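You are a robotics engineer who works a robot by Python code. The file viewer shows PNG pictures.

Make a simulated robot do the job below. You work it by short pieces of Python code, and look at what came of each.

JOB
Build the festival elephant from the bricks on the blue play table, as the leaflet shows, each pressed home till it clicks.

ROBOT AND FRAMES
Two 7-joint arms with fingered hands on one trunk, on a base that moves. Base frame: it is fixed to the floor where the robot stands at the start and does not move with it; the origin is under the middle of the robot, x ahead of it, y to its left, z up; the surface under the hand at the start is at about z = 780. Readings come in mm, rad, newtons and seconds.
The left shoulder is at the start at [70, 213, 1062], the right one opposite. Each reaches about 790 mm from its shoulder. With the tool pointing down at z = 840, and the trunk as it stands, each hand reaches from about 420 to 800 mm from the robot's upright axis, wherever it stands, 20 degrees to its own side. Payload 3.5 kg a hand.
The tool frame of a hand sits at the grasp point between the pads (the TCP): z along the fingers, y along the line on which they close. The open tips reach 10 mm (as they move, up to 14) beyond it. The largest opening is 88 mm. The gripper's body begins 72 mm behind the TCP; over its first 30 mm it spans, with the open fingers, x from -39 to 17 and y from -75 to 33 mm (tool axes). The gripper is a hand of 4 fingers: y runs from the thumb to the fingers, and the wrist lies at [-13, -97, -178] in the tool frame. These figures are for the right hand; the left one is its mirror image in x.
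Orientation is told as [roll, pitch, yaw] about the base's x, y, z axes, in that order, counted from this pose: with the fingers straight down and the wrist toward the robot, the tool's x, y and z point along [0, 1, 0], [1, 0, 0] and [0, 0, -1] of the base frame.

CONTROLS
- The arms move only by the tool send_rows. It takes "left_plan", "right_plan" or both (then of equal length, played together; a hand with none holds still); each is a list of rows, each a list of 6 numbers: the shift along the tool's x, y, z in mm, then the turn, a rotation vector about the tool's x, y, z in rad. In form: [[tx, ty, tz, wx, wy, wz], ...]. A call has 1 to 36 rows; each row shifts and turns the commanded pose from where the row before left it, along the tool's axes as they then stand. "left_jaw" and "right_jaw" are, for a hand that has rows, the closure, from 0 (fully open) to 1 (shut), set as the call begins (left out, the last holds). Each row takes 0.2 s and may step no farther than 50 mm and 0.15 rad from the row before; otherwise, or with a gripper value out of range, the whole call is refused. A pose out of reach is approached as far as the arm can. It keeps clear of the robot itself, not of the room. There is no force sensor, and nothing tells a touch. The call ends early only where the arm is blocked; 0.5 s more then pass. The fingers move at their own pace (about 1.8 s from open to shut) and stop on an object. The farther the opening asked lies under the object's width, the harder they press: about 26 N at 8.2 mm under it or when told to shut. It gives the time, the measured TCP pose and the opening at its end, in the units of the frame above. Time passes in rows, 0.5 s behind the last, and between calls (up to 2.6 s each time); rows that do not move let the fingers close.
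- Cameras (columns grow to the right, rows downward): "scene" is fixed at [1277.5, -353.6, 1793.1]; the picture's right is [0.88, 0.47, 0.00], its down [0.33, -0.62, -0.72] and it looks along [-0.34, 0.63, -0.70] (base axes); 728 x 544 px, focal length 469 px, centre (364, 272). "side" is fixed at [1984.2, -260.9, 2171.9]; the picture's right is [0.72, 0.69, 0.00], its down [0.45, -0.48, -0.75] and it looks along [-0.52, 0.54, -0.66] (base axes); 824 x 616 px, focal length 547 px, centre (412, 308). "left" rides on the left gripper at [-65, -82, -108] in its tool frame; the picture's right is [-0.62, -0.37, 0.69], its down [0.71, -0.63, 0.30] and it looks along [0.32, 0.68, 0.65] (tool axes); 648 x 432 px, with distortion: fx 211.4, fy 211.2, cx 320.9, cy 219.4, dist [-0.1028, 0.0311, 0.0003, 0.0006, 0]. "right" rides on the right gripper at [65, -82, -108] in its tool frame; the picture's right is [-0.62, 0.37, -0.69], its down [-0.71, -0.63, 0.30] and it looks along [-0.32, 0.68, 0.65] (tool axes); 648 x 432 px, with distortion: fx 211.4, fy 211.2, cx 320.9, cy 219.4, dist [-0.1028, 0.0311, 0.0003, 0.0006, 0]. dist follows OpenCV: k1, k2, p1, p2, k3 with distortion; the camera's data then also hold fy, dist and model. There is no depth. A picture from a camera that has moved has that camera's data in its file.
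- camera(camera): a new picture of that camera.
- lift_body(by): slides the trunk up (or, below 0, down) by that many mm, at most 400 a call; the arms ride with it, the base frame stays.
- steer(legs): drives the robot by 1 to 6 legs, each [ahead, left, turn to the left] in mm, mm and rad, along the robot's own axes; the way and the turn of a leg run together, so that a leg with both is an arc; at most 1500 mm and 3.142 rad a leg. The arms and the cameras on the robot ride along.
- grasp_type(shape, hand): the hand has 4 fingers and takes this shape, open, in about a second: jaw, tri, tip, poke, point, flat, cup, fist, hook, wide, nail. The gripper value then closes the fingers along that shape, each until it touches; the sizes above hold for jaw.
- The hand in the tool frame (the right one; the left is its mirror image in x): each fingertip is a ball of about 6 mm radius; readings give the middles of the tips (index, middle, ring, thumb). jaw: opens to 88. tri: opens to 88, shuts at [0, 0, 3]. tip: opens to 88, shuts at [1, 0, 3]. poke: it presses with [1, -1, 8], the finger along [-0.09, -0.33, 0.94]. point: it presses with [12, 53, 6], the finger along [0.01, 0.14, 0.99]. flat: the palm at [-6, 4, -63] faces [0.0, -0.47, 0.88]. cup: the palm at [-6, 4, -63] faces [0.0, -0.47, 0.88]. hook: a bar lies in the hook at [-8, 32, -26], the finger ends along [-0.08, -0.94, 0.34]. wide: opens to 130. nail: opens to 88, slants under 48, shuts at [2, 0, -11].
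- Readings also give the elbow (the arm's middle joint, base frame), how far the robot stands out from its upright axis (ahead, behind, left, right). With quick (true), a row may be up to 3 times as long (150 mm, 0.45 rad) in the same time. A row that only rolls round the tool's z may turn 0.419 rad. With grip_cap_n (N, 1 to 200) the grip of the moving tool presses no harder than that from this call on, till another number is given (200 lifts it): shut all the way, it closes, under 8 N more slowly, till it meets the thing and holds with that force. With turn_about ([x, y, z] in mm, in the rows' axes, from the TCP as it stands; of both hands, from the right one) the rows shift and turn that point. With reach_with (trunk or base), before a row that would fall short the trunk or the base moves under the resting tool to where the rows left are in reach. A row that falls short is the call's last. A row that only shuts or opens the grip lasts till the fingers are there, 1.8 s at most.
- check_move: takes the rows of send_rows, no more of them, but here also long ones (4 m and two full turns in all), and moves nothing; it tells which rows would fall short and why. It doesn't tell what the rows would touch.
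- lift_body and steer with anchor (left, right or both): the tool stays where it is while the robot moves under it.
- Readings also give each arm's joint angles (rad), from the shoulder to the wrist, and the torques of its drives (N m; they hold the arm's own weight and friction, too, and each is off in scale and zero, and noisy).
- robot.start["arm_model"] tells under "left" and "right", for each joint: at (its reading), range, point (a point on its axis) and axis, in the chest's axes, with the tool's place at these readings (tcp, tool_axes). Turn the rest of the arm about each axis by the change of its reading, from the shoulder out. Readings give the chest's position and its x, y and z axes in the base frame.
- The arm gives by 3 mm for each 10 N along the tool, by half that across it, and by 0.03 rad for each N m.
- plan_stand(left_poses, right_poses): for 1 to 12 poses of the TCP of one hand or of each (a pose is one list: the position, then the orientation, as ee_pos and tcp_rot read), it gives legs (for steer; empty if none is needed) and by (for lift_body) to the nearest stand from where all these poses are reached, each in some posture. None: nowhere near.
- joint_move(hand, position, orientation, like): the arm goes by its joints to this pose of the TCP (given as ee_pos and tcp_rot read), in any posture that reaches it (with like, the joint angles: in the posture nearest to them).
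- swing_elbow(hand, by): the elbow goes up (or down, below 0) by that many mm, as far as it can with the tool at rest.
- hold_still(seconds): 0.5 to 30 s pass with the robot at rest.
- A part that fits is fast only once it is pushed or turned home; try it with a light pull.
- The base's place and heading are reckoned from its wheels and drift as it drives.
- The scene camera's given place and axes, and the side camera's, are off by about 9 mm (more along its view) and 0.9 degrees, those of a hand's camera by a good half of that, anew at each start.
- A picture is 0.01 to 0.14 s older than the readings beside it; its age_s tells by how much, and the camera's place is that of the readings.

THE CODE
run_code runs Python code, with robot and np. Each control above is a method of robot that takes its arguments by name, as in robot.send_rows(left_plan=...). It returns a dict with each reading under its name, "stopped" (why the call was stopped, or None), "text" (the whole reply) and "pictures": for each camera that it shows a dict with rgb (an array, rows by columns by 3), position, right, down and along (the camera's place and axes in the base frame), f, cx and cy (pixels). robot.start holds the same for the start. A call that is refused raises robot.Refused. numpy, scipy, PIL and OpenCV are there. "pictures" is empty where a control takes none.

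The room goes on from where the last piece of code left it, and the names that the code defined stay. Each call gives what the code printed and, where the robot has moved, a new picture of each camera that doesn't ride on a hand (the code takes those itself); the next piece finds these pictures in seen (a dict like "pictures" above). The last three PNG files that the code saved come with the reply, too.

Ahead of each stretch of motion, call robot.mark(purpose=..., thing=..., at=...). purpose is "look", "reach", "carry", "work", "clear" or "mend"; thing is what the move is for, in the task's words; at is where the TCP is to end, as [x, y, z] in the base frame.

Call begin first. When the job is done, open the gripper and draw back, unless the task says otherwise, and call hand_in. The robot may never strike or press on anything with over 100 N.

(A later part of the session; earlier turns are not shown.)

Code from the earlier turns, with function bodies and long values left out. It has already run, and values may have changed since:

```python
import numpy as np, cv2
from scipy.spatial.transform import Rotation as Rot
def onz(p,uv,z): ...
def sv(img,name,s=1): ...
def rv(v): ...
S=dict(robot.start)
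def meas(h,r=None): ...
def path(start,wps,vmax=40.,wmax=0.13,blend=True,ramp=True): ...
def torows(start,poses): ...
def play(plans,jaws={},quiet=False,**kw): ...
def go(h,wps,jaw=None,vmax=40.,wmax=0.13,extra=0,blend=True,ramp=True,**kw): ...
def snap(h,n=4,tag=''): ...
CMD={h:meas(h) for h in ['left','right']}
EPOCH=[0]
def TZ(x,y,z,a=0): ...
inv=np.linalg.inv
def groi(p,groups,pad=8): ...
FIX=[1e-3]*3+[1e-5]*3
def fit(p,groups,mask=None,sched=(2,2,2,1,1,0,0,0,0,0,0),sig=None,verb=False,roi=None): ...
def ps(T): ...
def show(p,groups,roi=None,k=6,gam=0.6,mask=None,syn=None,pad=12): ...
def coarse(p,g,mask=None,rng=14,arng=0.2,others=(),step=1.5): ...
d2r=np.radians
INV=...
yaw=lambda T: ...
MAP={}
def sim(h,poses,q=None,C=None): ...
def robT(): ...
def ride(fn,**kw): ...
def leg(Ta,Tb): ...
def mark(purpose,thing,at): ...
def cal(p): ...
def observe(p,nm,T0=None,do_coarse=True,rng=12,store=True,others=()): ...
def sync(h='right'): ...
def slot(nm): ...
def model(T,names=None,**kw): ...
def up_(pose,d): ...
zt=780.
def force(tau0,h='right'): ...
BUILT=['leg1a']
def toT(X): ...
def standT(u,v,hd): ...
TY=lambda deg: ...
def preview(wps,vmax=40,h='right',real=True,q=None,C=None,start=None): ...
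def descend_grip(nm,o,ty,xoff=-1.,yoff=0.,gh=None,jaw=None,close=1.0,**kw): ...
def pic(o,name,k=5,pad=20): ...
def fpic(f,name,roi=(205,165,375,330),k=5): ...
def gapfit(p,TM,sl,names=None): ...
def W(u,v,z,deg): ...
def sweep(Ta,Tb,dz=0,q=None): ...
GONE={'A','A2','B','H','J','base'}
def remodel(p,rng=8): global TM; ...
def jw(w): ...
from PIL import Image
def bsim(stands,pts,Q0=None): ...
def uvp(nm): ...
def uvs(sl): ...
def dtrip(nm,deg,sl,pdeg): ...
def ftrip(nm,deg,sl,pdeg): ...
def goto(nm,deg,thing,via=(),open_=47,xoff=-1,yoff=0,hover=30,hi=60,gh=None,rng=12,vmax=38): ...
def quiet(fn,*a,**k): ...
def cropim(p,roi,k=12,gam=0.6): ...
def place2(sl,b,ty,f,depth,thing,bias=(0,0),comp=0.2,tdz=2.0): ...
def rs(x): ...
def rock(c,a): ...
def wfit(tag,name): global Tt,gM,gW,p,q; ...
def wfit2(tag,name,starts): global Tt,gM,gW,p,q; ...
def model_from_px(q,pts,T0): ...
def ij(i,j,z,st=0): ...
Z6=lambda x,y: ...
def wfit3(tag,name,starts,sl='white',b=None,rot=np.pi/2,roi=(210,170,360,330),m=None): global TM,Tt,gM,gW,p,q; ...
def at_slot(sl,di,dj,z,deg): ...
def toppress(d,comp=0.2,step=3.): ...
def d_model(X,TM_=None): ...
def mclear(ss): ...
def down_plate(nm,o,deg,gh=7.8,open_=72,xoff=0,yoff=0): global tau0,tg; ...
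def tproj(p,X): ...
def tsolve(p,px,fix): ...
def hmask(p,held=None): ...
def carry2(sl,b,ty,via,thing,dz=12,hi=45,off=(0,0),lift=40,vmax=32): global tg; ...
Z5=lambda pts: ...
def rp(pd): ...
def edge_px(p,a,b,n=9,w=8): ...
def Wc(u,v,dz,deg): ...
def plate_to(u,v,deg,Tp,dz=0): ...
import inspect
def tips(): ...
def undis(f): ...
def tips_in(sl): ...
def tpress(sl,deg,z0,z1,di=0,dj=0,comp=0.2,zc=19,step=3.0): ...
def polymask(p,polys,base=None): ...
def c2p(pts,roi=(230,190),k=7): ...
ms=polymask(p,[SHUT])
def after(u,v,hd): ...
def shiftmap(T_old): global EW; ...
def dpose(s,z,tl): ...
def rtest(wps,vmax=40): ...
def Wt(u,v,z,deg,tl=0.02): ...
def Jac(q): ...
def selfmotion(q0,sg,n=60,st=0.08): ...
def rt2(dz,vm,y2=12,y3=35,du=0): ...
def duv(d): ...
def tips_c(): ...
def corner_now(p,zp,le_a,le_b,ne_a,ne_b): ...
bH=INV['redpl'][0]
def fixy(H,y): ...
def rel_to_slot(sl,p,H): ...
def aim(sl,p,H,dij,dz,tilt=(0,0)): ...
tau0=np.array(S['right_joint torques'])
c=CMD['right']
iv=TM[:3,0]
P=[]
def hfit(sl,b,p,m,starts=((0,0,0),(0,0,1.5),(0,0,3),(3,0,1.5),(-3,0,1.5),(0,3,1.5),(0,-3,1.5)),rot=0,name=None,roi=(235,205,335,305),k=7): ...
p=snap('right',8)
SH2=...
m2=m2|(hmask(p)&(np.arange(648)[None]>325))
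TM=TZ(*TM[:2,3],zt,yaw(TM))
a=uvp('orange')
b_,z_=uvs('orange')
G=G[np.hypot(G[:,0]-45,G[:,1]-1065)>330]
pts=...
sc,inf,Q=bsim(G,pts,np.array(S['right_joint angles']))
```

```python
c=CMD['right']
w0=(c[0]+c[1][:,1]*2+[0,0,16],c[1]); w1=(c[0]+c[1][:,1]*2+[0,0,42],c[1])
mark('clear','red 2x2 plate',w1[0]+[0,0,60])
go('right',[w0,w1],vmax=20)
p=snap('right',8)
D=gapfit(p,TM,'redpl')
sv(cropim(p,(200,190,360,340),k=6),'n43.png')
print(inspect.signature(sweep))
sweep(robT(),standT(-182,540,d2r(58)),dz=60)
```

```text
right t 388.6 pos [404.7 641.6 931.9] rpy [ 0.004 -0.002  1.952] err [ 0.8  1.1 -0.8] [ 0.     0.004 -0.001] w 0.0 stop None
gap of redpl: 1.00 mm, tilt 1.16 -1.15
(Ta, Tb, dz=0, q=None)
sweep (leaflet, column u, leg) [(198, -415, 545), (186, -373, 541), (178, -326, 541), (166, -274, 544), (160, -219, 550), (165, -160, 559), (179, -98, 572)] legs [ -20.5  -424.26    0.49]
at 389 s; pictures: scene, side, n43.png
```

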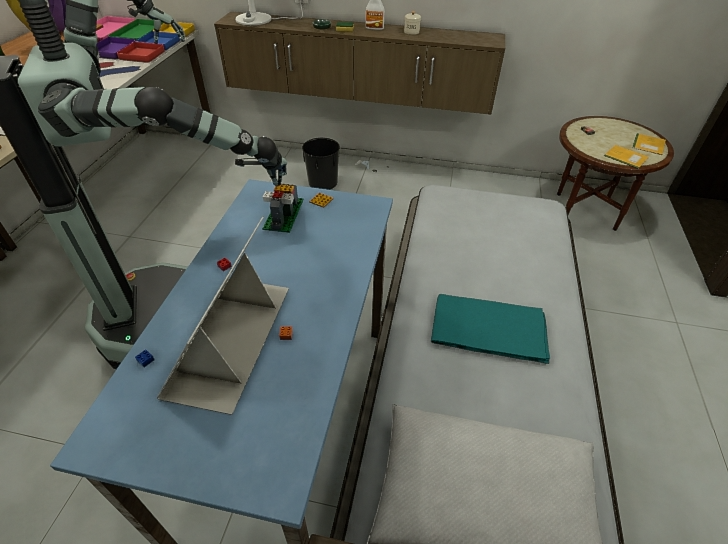

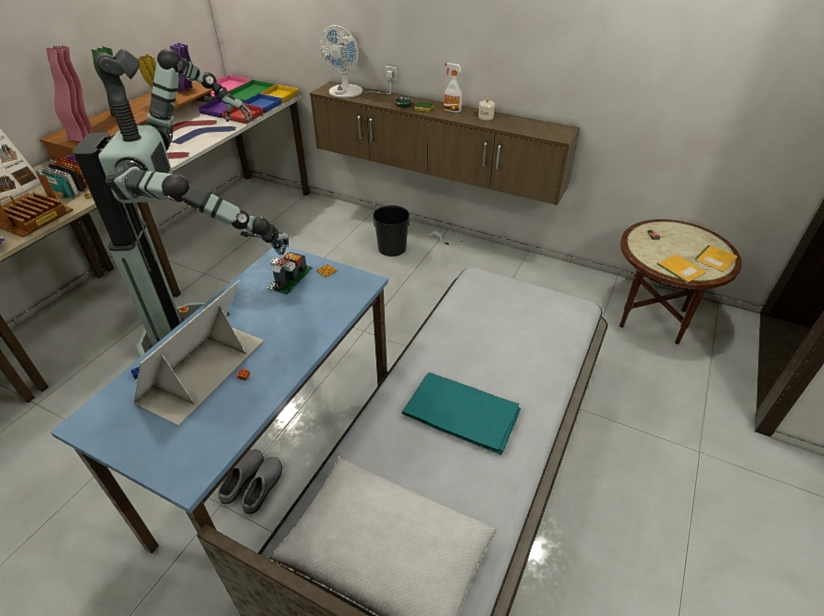

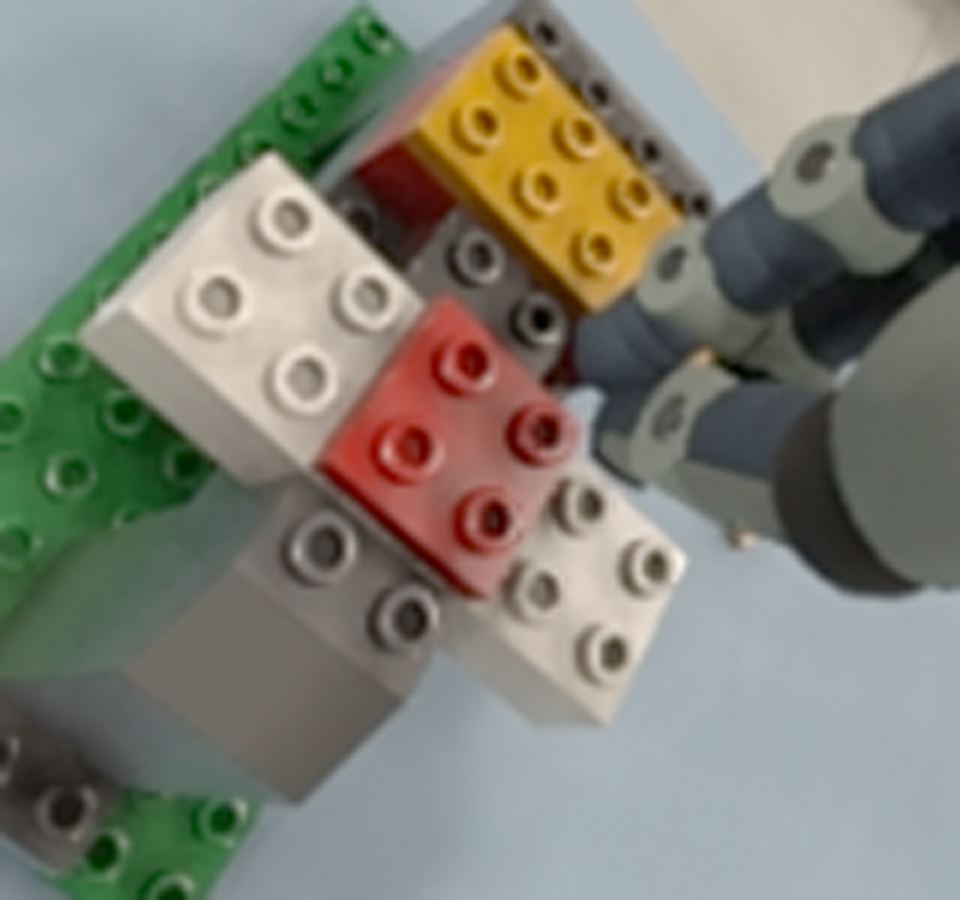

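```python
p=snap('right',12); q=cal(p)
SH3=c2p([(565,340),(590,305),(635,285),(650,235),(760,130),(960,40),(1100,40),(1100,640),(860,610),(740,560),(690,500),(630,495),(590,450),(590,400)],roi=(200,190),k=6)
m3=polymask(p,[SH3],base=np.zeros((432,648),np.uint8))|(hmask(p)&(np.arange(648)[None]>325))
gm=model(TM,sd=[10,10,5,0.02,0.02,0.1])
coarse(q,gm,m3,rng=4,arng=0.02,step=1.0)
i=fit(q,[gm],m3,sched=(1,0,0,0,0)); print(ps(gm['T']),i['rms'])
TMk=TM.copy(); TM=gm['T']
D=hfit('redpl',bH,p,m3,starts=((0,0,0),(0,0,1.5),(0,0,3)),name='n44.png',roi=(240,230,310,300),k=10)
# white alone against the rest, and the red plate against white alone
bw=INV['white'][0]
gw=dict(b=[bw],T=TM@slot('white')@TZ(0,0,0,np.pi/2),sd=[3,3,3,0.03,0.03,0.03])
gr=dict(b=[bH],T=TM@slot('redpl')@TZ(0,0,0.5,0),sd=[3,3,3,0.05,0.05,0.03])
g1=model(TM,[n for n in BUILT if n not in('white','redpl')],sd=FIX)
i=fit(q,[g1,gw,gr],m3,sched=(0,0,0,0,0,0,0),roi=groi(q,[gw,gr],8))
for nm,g_,r_ in (('white',gw,np.pi/2),('redpl',gr,0)):
    D=inv(TM@slot(nm))@g_['T']@TZ(0,0,0,-r_); print(nm,D[:3,3].round(2),np.degrees(Rot.from_matrix(D[:3,:3]).as_rotvec()).round(2))
print('view dir in model',(TM[:3,:3].T@(TM@slot('redpl'))[:3,3]-TM[:3,:3].T@q['position']).round(0))
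```

```text
(391.33 672.15 782.17) yaw -68.10 pitch 0.02 roll -0.19 6.889935707575286
(0, 0, 0) -> [-0.17 -0.13 -0.14] [-0.7   0.33  0.45] rms 8.92 last 0.01
(0, 0, 1.5) -> [-0.18 -0.13 -0.14] [-0.73  0.38  0.47] rms 8.92 last 0.01
(0, 0, 3) -> [-0.19 -0.12 -0.17] [-0.72  0.35  0.45] rms 8.93 last 0.02
white [-0.12 -0.17  0.29] [-0.46  0.71  0.27]
redpl [-0.15 -0.15 -0.1 ] [-0.96  0.45  0.55]
view dir in model [ -85.   64. -160.]
at 389 s; pictures: n44.png
```

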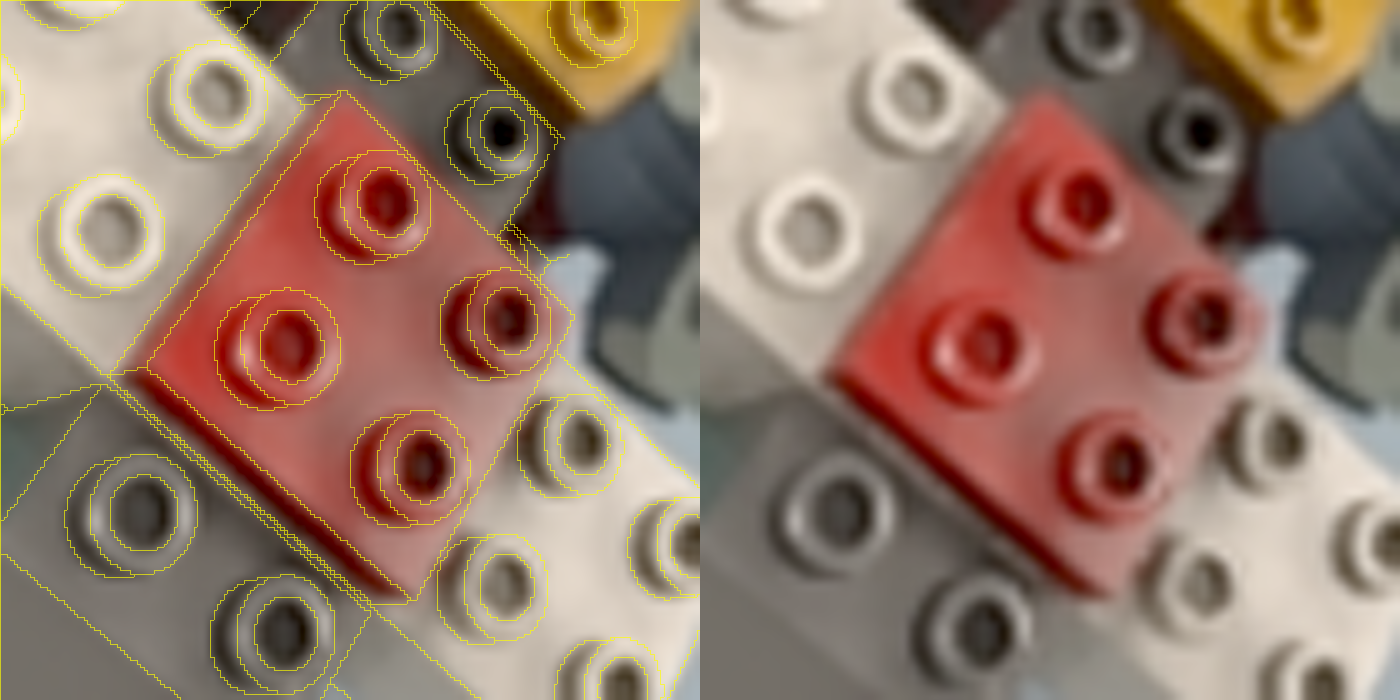

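```python
TM=TZ(*TM[:2,3],zt,yaw(TM))
mark('reach','orange 2x2 brick',W(*uvp('orange'),796,102)[0])
r=ride(robot.lift_body,by=60)
r=ride(robot.steer,legs=[leg(robT(),standT(-182,540,d2r(58)))]); EPOCH[0]+=1; sync()
print(r['stopped'], toT(robT()[:3,3]), np.degrees(yaw(robT())-TY(0)), toT(meas('right')[0]), S['right_joint angles'], S['chest position'])
p=snap('right'); sv(p['rgb'],'n45.png',2)
```

```text
None [-185.68221127  542.81840112    0.        ] 58.24712631447803 [379.24718177 899.658969   993.2       ] [1.913, 0.63, 0.386, 1.117, -0.115, -0.78, -1.494] [150.9, 180.5, 1268.7]
at 393 s; pictures: scene, side, n45.png
```

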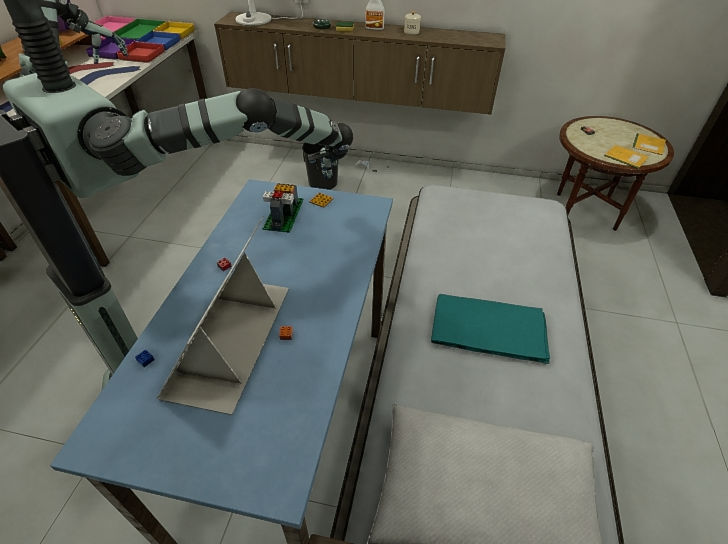

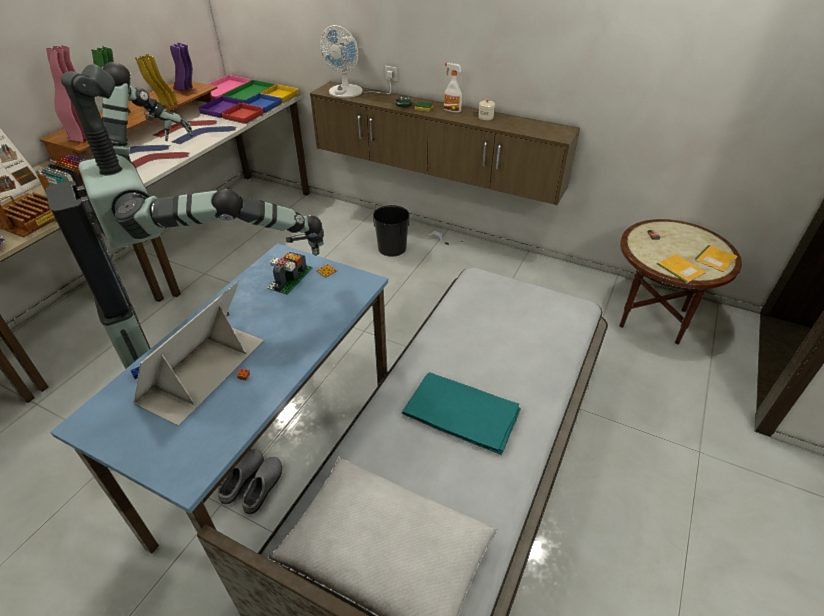

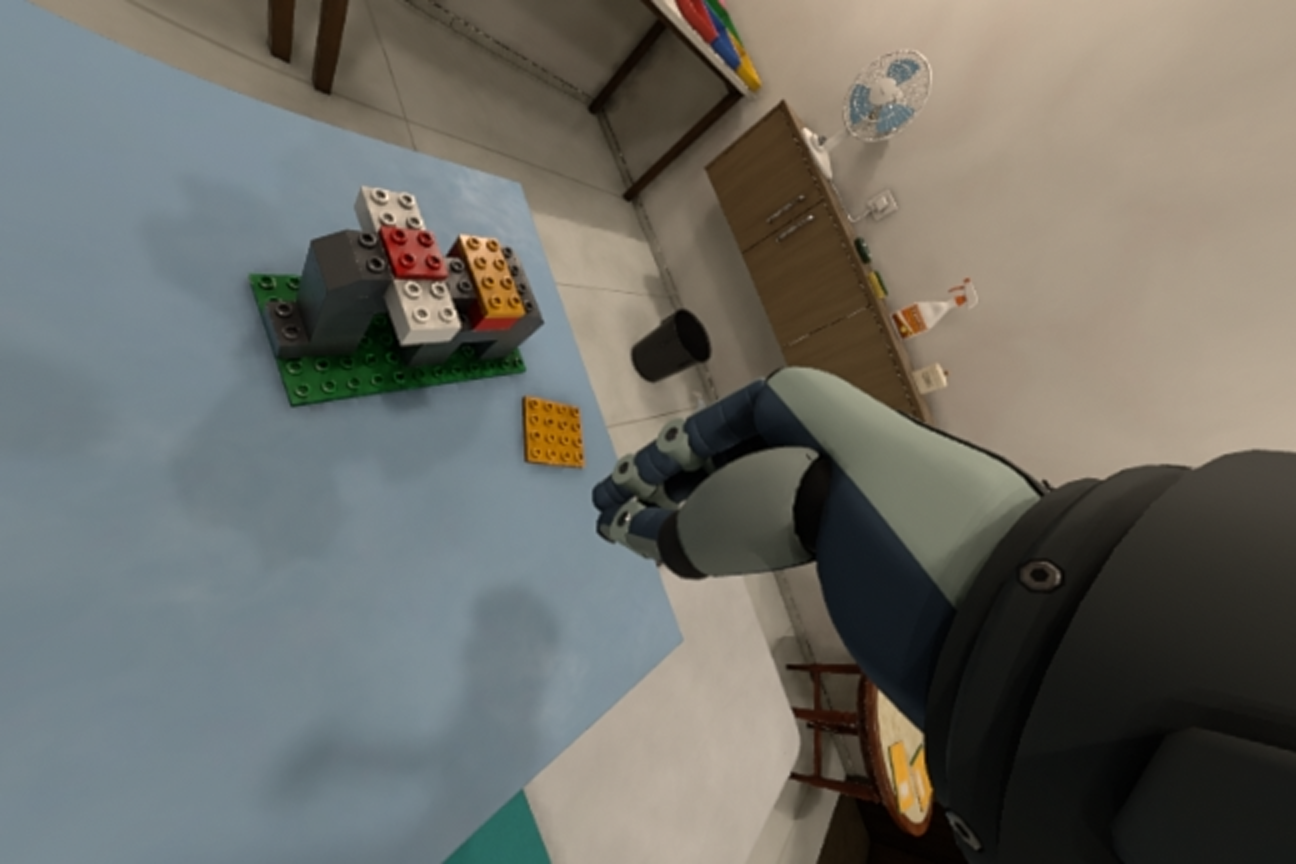

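```python
T_old=TM.copy(); om=remodel(p,rng=12); print(toT(T_old[:3,3]),toT(TM[:3,3]),np.degrees(yaw(TM)-yaw(T_old)))
shiftmap(T_old)
q=cal(p); zc=om['G']['T'][2,3]
print(toT(onz(q,np.array([[521/2,183/2],[683/2,639/2],[200/2,72/2],[525/2,790/2]]),zc)).round(1))
oy=observe(p,'yel44',rng=20,store=False); print(oy['rms'],toT(oy['G']['T'][:3,3]),np.degrees(yaw(oy['G']['T'])-TY(0)),uvp('yel44'))
pic(om,'n46_m.png',k=4); pic(oy,'n46_y.png',k=6)
a=uvp('orange'); print(a)
ss=preview([W(410,780,950,110),W(435,630,880,103),W(*a,856,103),W(*a,826,103),W(*a,796,103)])
print([int(s['leaf']) for s in ss])
```

```text
model (384.59 675.67 782.78) yaw -67.73 pitch 0.06 roll -0.10 rms 6.5
[204.68509652 936.83436111 780.        ] [199.48476493 942.37364317 780.        ] 0.3694267271292868
[[   5.4 1118.4  782.8]
 [ 559.7 1114.5  782.8]
 [   0.   848.6  782.8]
 [ 563.   907.8  782.8]]
213 yel44 (449.75 810.64 781.26) yaw 0.94 pitch 0.08 roll -0.27 rms 6.2 last 0.09
6.19819303966592 [ 310.63562898 1042.84452551  781.25587525] -18.27969992474811 [ 305.52524434 1046.29679787]
[375.45919501 423.91375354]
rows 16 e 0 leaf 32 self 119 q [ 2.59  1.58 -0.91  1.3  -0.45 -0.68 -2.12] q4max 1.54 worst leaf (32, 20) lowest arm z 934
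every row is in reach
[168, 137, 108, 85, 70, 69, 76, 84, 82, 76, 69, 62, 56, 54, 38, 32]
at 393 s; pictures: scene, side, n46_m.png, n46_y.png
```

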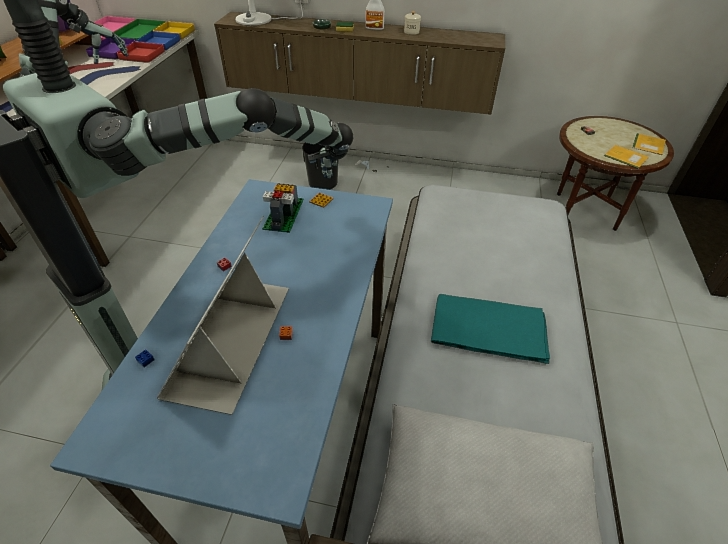

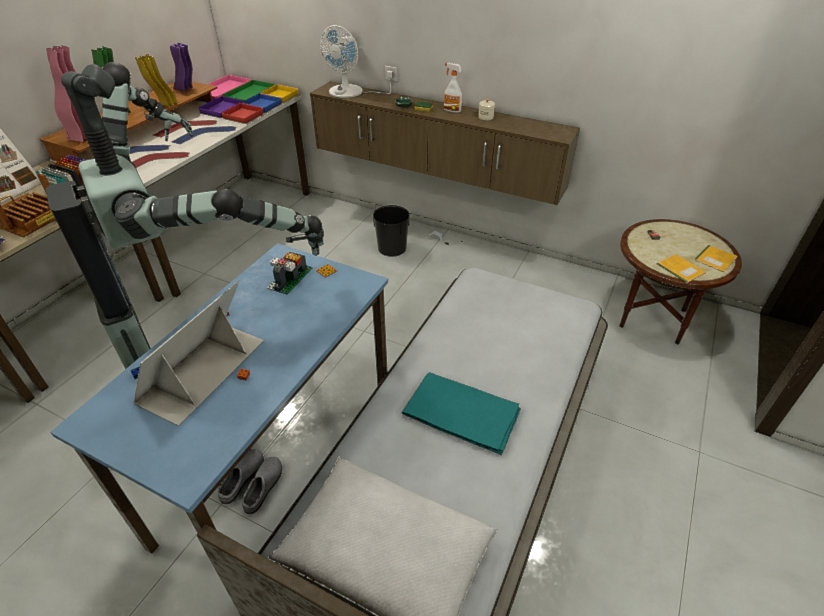

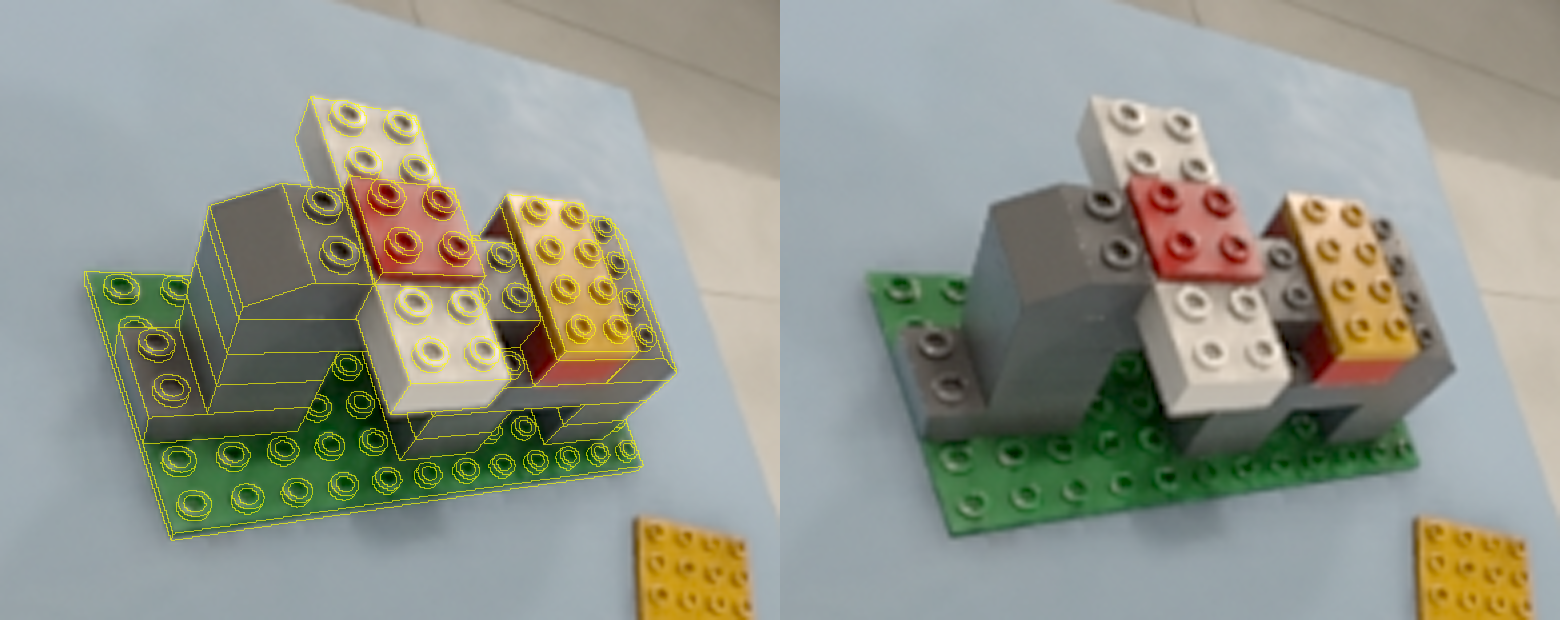

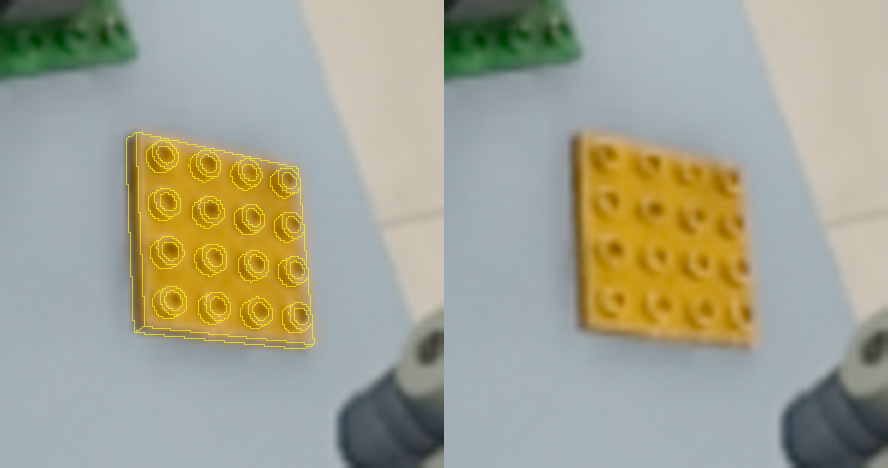

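```python
Ty=oy['G']['T']; MAP['yel44']=TZ(*Ty[:2,3],zt,yaw(Ty))
b_,z_=uvs('orange')
wo=[W(410,780,950,110),W(435,630,880,103),W(*a,856,103),W(*a,796,103)]
wb=[W(*a,850,103),W(435,630,880,102),W(400,785,925,100),W(*b_,z_+40,92),W(*b_,z_,92)]
for vm in (48,40):
    P=path(CMD['right'],wo,vm,blend=True)+path(wo[-1],wb,vm)
    print(len(P),robot.check_move(right_plan=torows(CMD['right'],P[:36]))['text'].split('\n')[0][:200])
ss=sim('right',P)
for s_ in ss[::2]: print(s_['q'].round(2),int(s_['e']),int(s_['leaf']),int(s_['self']))
BUILT0=list(BUILT); print(mclear(ss[-5:]))
```

```text
30 every row is in reach
36 every row is in reach
[ 1.94  0.67  0.36  1.18 -0.11 -0.74 -1.51] 0 168 119
[ 2.03  0.83  0.24  1.37 -0.11 -0.6  -1.57] 0 108 134
[ 2.08  0.98  0.12  1.46 -0.12 -0.53 -1.67] 0 70 148
[ 2.1   1.13  0.01  1.47 -0.16 -0.53 -1.76] 0 76 159
[ 2.21  1.26 -0.18  1.48 -0.19 -0.55 -1.88] 0 82 167
[ 2.52  1.31 -0.66  1.54 -0.34 -0.57 -1.95] 0 69 171
[ 2.58  1.33 -0.99  1.51 -0.61 -0.6  -1.95] 0 56 172
[ 2.57  1.53 -0.94  1.34 -0.52 -0.67 -2.08] 0 38 174
[ 2.54  1.5  -0.95  1.36 -0.56 -0.66 -2.05] 0 43 174
[ 2.54  1.33 -0.9   1.51 -0.56 -0.59 -1.95] 0 60 172
[ 2.49  1.32 -0.56  1.53 -0.26 -0.56 -1.96] 0 72 171
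[ 2.16  1.32  0.02  1.47 -0.   -0.54 -1.95] 0 84 169
[ 2.05  1.18  0.2   1.51  0.01 -0.44 -1.79] 0 65 161
[ 1.99  1.03  0.33  1.52  0.03 -0.36 -1.63] 0 67 150
[ 1.95  0.9   0.43  1.6   0.06 -0.2  -1.48] 0 101 139
[ 1.89  0.75  0.53  1.66  0.11 -0.02 -1.32] 0 138 125
[ 1.83  0.57  0.63  1.64  0.18  0.11 -1.13] 0 172 108
[ 1.72  0.4   0.7   1.52  0.21  0.18 -1.03] 0 182 91
[31, 28, 21, 7, 7]
at 393 s; pictures: scene, side
```

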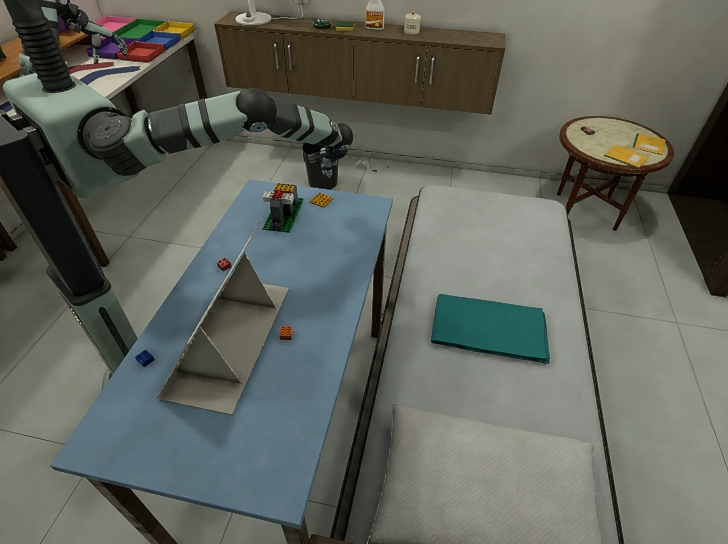

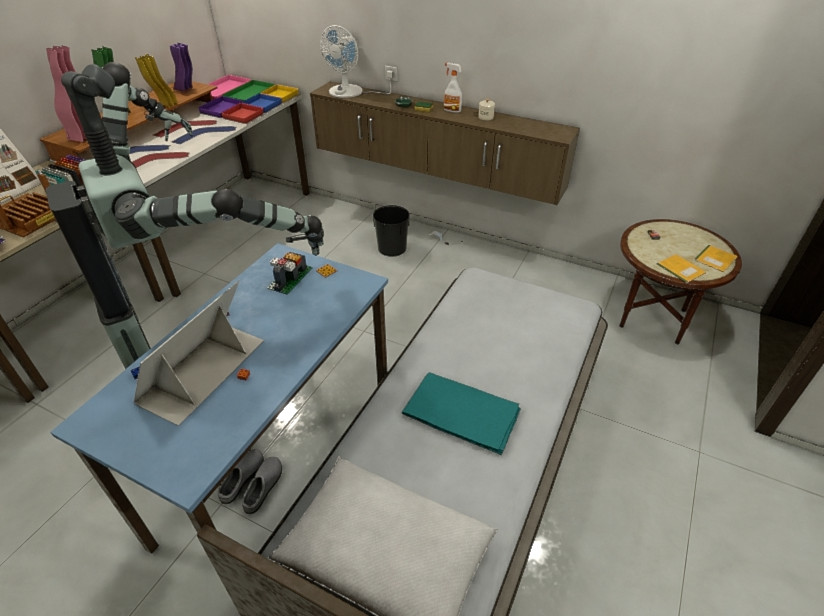

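```python
o=goto('orange',103,'orange 2x2 brick',via=[W(410,780,950,110),W(435,630,880,103)],open_=47,xoff=0,hover=32,hi=62,rng=20)
if o is not None:
    pic(o,'n47.png',k=6); print(toT(o['T'][:3,3]), np.degrees(yaw(o['T'])-TY(0)))
    sv(o['p']['rgb'],'n47_full.png',2)
undis(descend_grip)
```

```text
rows 15 e 0 leaf 48 self 119 q [ 2.58  1.46 -1.02  1.39 -0.61 -0.65 -2.02] q4max 1.54 worst leaf (48, 21) lowest arm z 966
every row is in reach
right t 397.1 pos [716.1 247.6 827.6] rpy [-2.000e-03 -1.000e-03  2.141e+00] err [ 1.4  0.1 -0.4] [ 0.002 -0.001  0.001] w 46.1 stop None
[2.475, 1.449, -0.941, 1.381, -0.654, -0.642, -1.993]
214 orange (719.80 253.78 780.42) yaw 32.43 pitch -0.29 roll 0.44 rms 6.2 last 0.03
  in tool (-6.36 3.16 47.20) yaw -179.76 pitch 0.17 roll -179.62
[382.35106084 428.12380717 780.41676248] 13.209291778964616
descend_grip : gh copy to_bool pop_jump_if_true to L1 GH ->gh, o; 'T' [] ->T; sync call0 tool T None 2 build_slice 3 build_tuple [] T (2, 3) [] gh + near_yaw T, ty call2 xoff, yoff call5 ->g; CMD 'right' [] 0 [] 2 [] g 0 [] 2 [] - ->h; go 'right' up_ g max h 8 - h 0.7 * call2 call2 g build_list jaw 12 ('jaw', 'vmax') call4 ->r; locate nm 'around' 6 T call4 ->o2, o2; 'tool' [] ->t; abs t (1, 3) [] yoff - call1 4 compare_op bool(>) pop_jump_if_true to L2 abs t (0, 3) [] xoff - call1 4 compare_op bool(>) pop_jump_if_true to L2 o2 'rms' [] 9 compare_op bool(>) pop_jump_if_false to L3 print 'NOT CLOSING' call1 None o2 build_tuple return_value grip close build_tuple build_map kw dict_merge call1 ->r; print S 'right_fingertips' [] call1 heldfit nm, o2 'tool' [] call2 return_value
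at 397 s; pictures: scene, side, n47.png, n47_full.png
```

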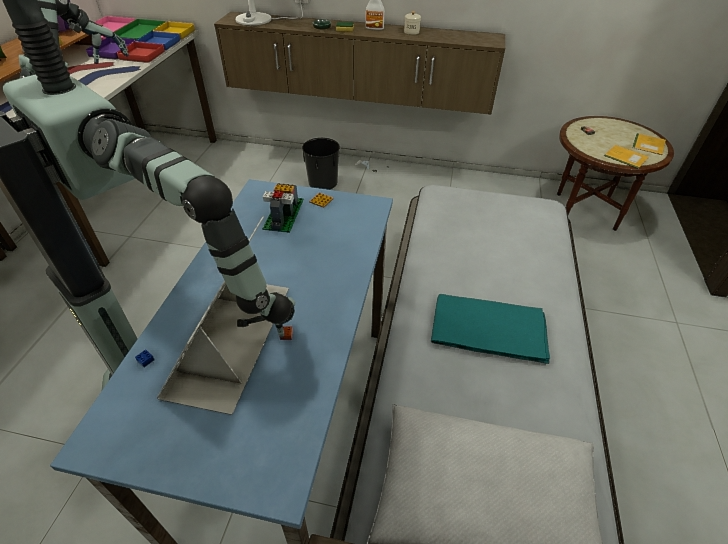

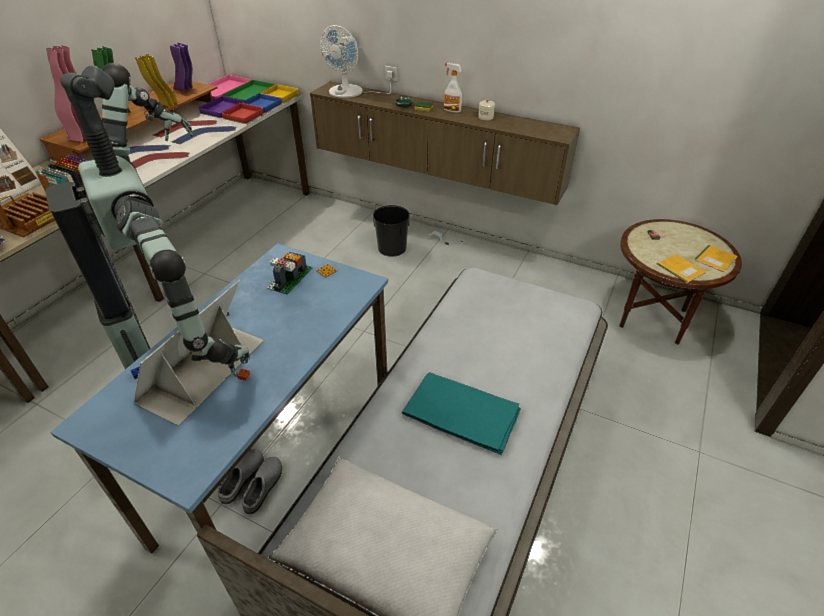

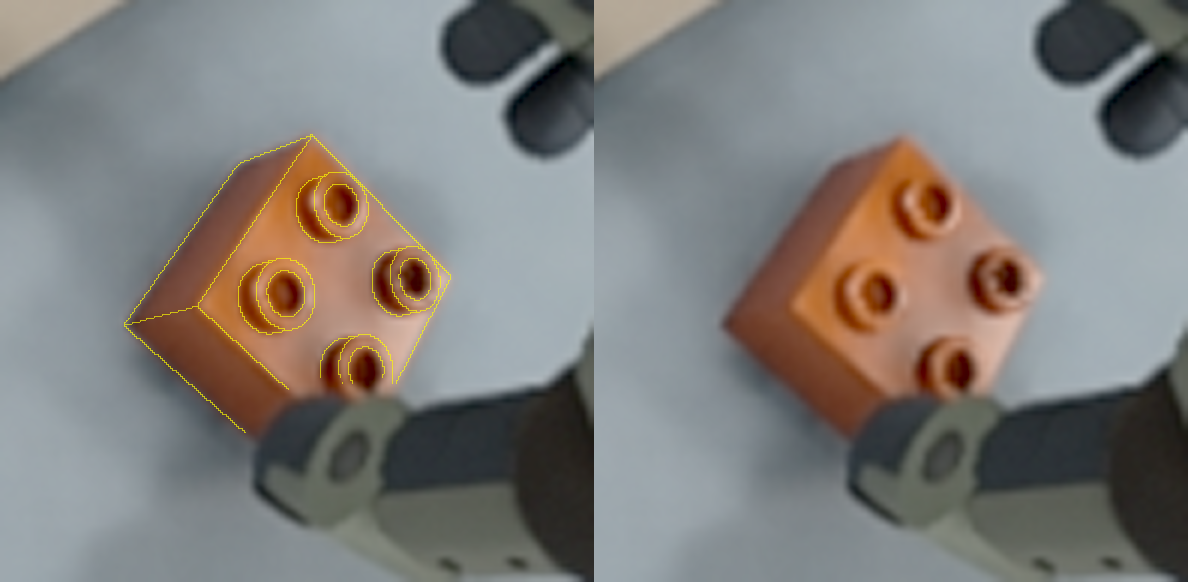

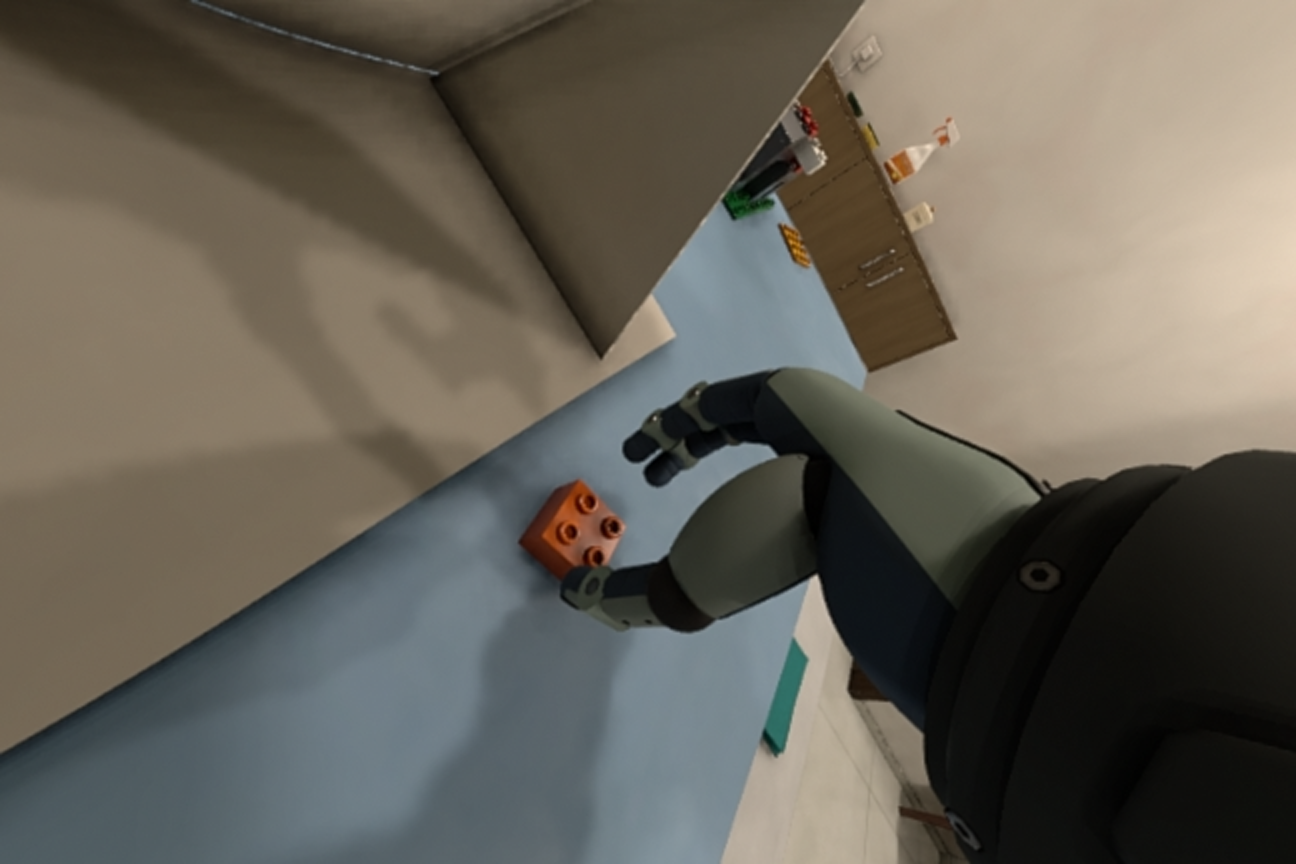

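```python
res_=descend_grip('orange',o,TY(103),xoff=0,yoff=0,gh=16,jaw=jw(47),close=1.0,n=2)
HELD,oh=res_
pic(oh,'n48.png',k=6); print(S['right_joint angles'],S['right_width'])
b_,z_=uvs('orange'); a=toT(CMD['right'][0])[:2]
print(rtest([W(*a,846,103),W(435,630,880,102),W(400,785,925,100),W(*b_,z_+40,92),W(*b_,z_,92)],32))
```

```text
right t 398.2 pos [721.  254.5 795.6] rpy [-2.000e-03 -3.000e-03  2.141e+00] err [ 1.2  0.7 -0.8] [ 0.004 -0.     0.004] w 46.1 stop None
215 orange (720.91 253.90 779.99) yaw 32.37 pitch -0.48 roll -0.12 rms 7.0 last 0.03
  in tool (0.43 -0.51 15.61) yaw -179.70 pitch 0.36 roll 179.70
right t 399.7 pos [719.7 252.3 794.7] rpy [-2.000e-03 -1.000e-03  2.141e+00] err [-0.1 -1.5 -1.7] [ 0.002 -0.001  0.004] w 27.2 stop None
[[7.0, 20.0, 4.7], [-6.8, 20.4, 2.9], [-20.9, -6.2, -49.3], [-0.3, -20.8, 2.8]]
held (-0.41 1.35 15.91) yaw -179.32 pitch 0.34 roll 179.30 rms 6.9 [0.09 0.32 0.28]
[2.51, 1.578, -0.796, 1.29, -0.41, -0.7, -2.135] 27.2
('every row is in reach', 'sim e 0 self 86', [1.71, 0.34, 0.63, 1.49, 0.15, 0.17, -0.98])
at 400 s; pictures: scene, side, n48.png
```

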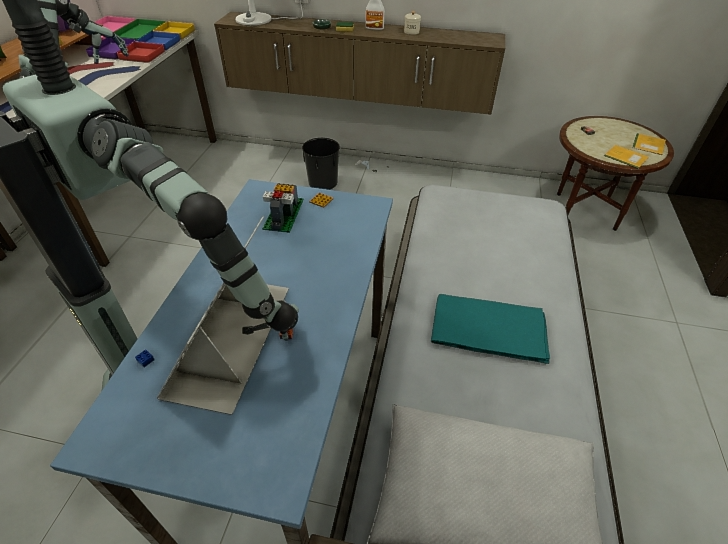

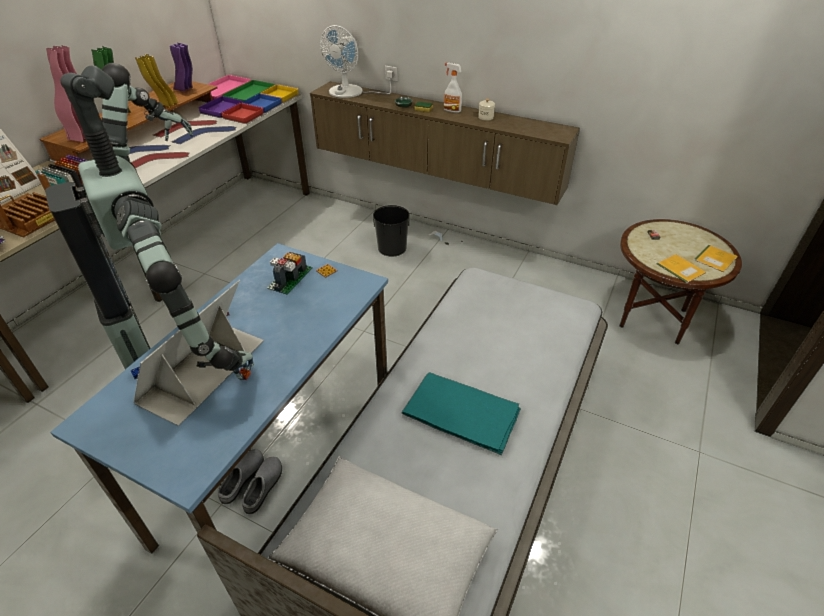

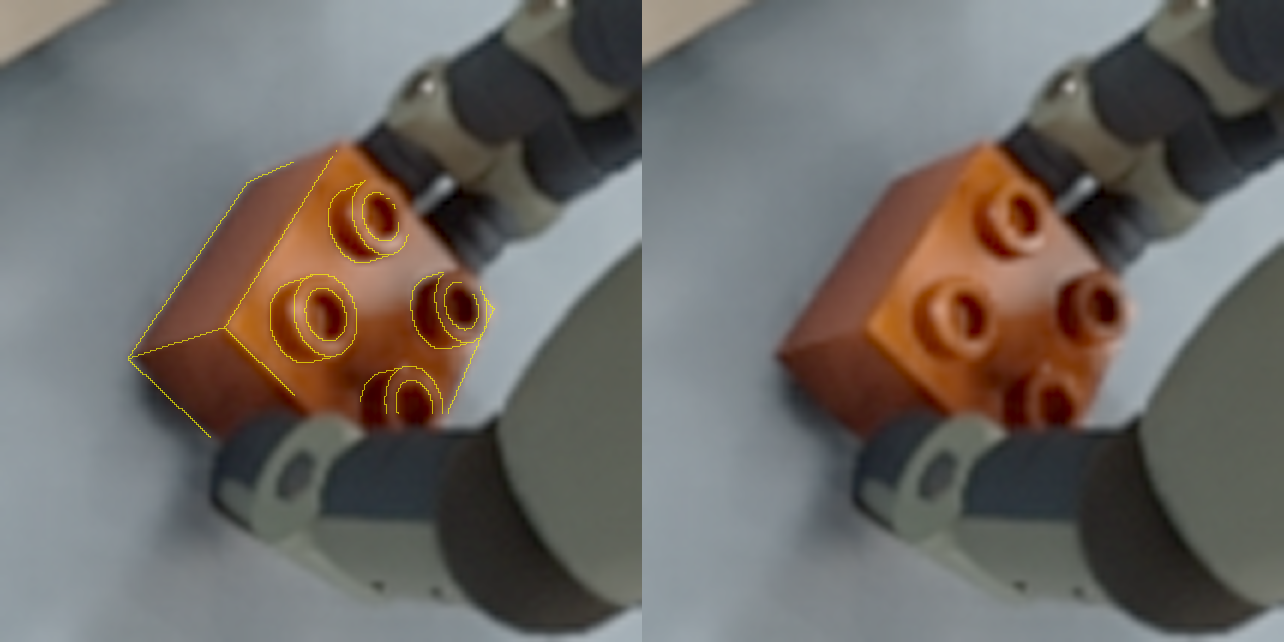

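```python
GONE.add('orange'); bH=INV['orange'][0]
mark('carry','orange 2x2 brick',W(*b_,z_,92)[0])
go('right',[up_(CMD['right'],55),W(435,630,880,102)],vmax=34,ramp=True)
print(S['right_joint angles'])
if S['right_joint angles'][1]<1.5:
    f=carry2('orange',bH,TY(92),[W(400,785,928,100)],'orange 2x2 brick',dz=12,hi=48,lift=1,vmax=36)
    fpic(f,'n49_over.png',roi=(215,165,375,330),k=4)
```

```text
right t 402.1 pos [704.1 460.2 878.9] rpy [3.000e-03 2.000e-03 2.114e+00] err [ 1.  -1.5 -1.1] [-0.003  0.002 -0.002] w 27.4 stop None
[2.093, 1.246, 0.01, 1.442, -0.12, -0.541, -1.852]
rows 15 e 0 leaf 58 self 89 q [ 1.74  0.37  0.64  1.52  0.15  0.15 -1.02] q4max 1.66 worst leaf (60, 9) lowest arm z 1022
every row is in reach
right t 406.2 pos [371.4 704.1 896.5] rpy [-1.000e-03 -8.000e-03  1.975e+00] err [-1.5  0.7  0.1] [ 0.002 -0.004  0.004] w 25.8 stop None
[1.744, 0.38, 0.639, 1.538, 0.147, 0.164, -1.026] 25.8
model (382.90 675.42 780.97) yaw -67.57 pitch -0.04 roll -0.06 [0.02 0.01 0.02] rms 6.1 last 0.03
held (0.42 0.15 15.42) yaw -177.76 pitch 0.53 roll 179.31 [0.07 0.3  0.25]
brick vs slot: di 0.50 dj -0.20 dz 11.67 yaw -1.52 tilt i 0.62 j -0.21
at 406 s; pictures: scene, side, n49_over.png
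```

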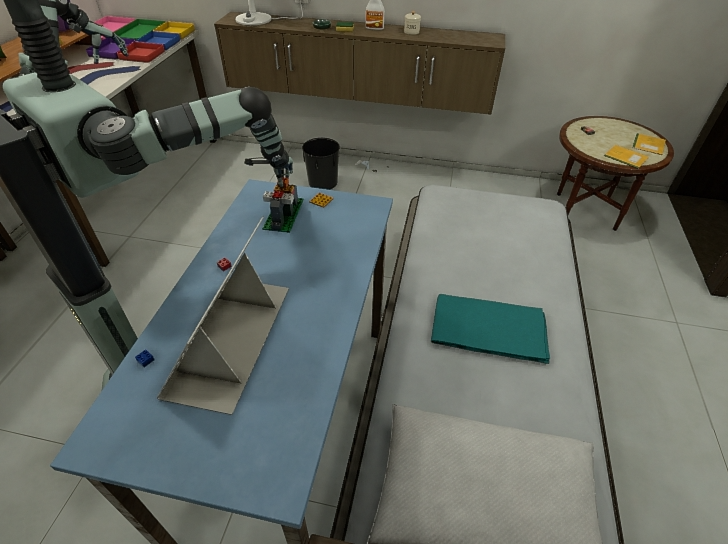

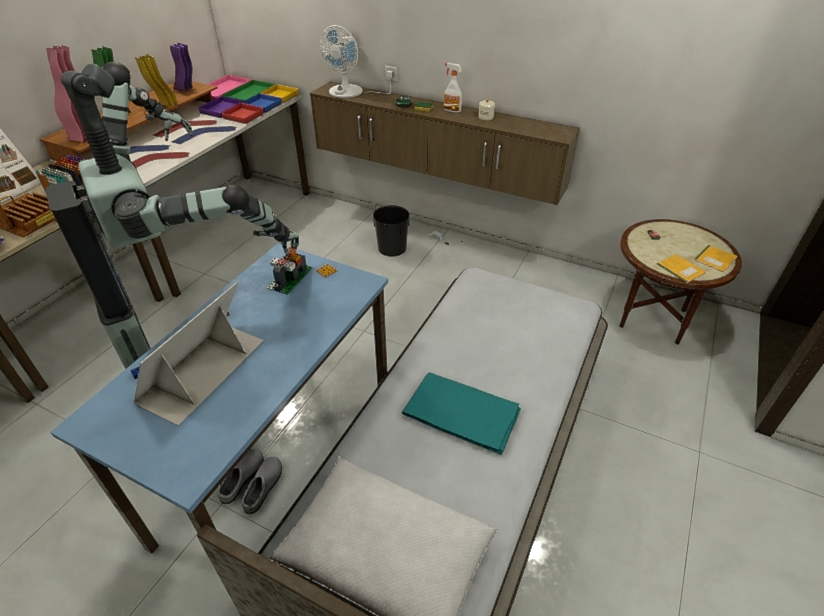

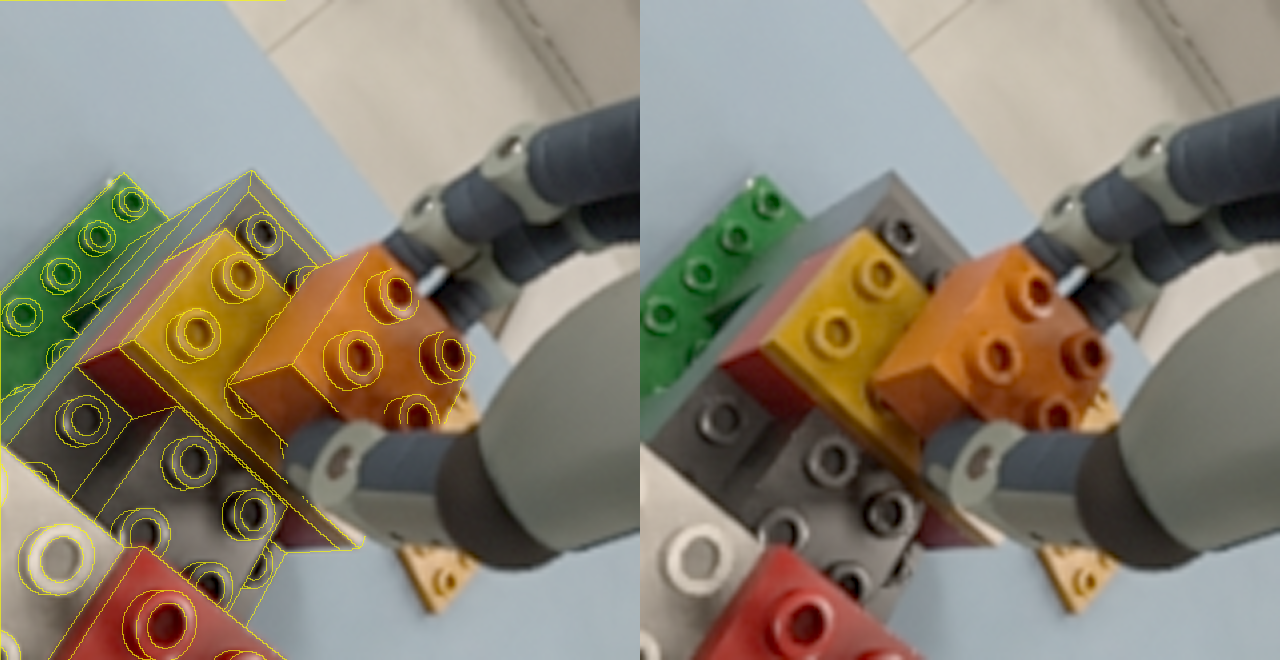

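```python
f=place2('orange',bH,TY(92),f,10.0,'orange 2x2 brick')
print(type(f), BUILT[-3:])
try: fpic(f,'n50.png',roi=(215,165,375,330),k=4)
except Exception as e: print(e)
```

```text
right t 407.7 pos [371.7 703.7 893.3] rpy [ 0.008 -0.006  2.   ] err [ 0.2 -1.   1.5] [-0.002  0.    -0.001] w 27.1 stop None
model (383.55 674.97 781.87) yaw -67.65 pitch -0.01 roll -0.12 [0.02 0.01 0.02] rms 6.0 last 0.01
held (-0.29 0.34 15.44) yaw -179.51 pitch 0.57 roll 178.79 [0.07 0.17 0.13]
brick vs slot: di 0.11 dj -0.09 dz 7.54 yaw 1.75 tilt i 0.26 j -0.85
NOT ALIGNED
<class 'dict'> ['white', 'yel24', 'redpl']
at 408 s; pictures: scene, side, n50.png
```

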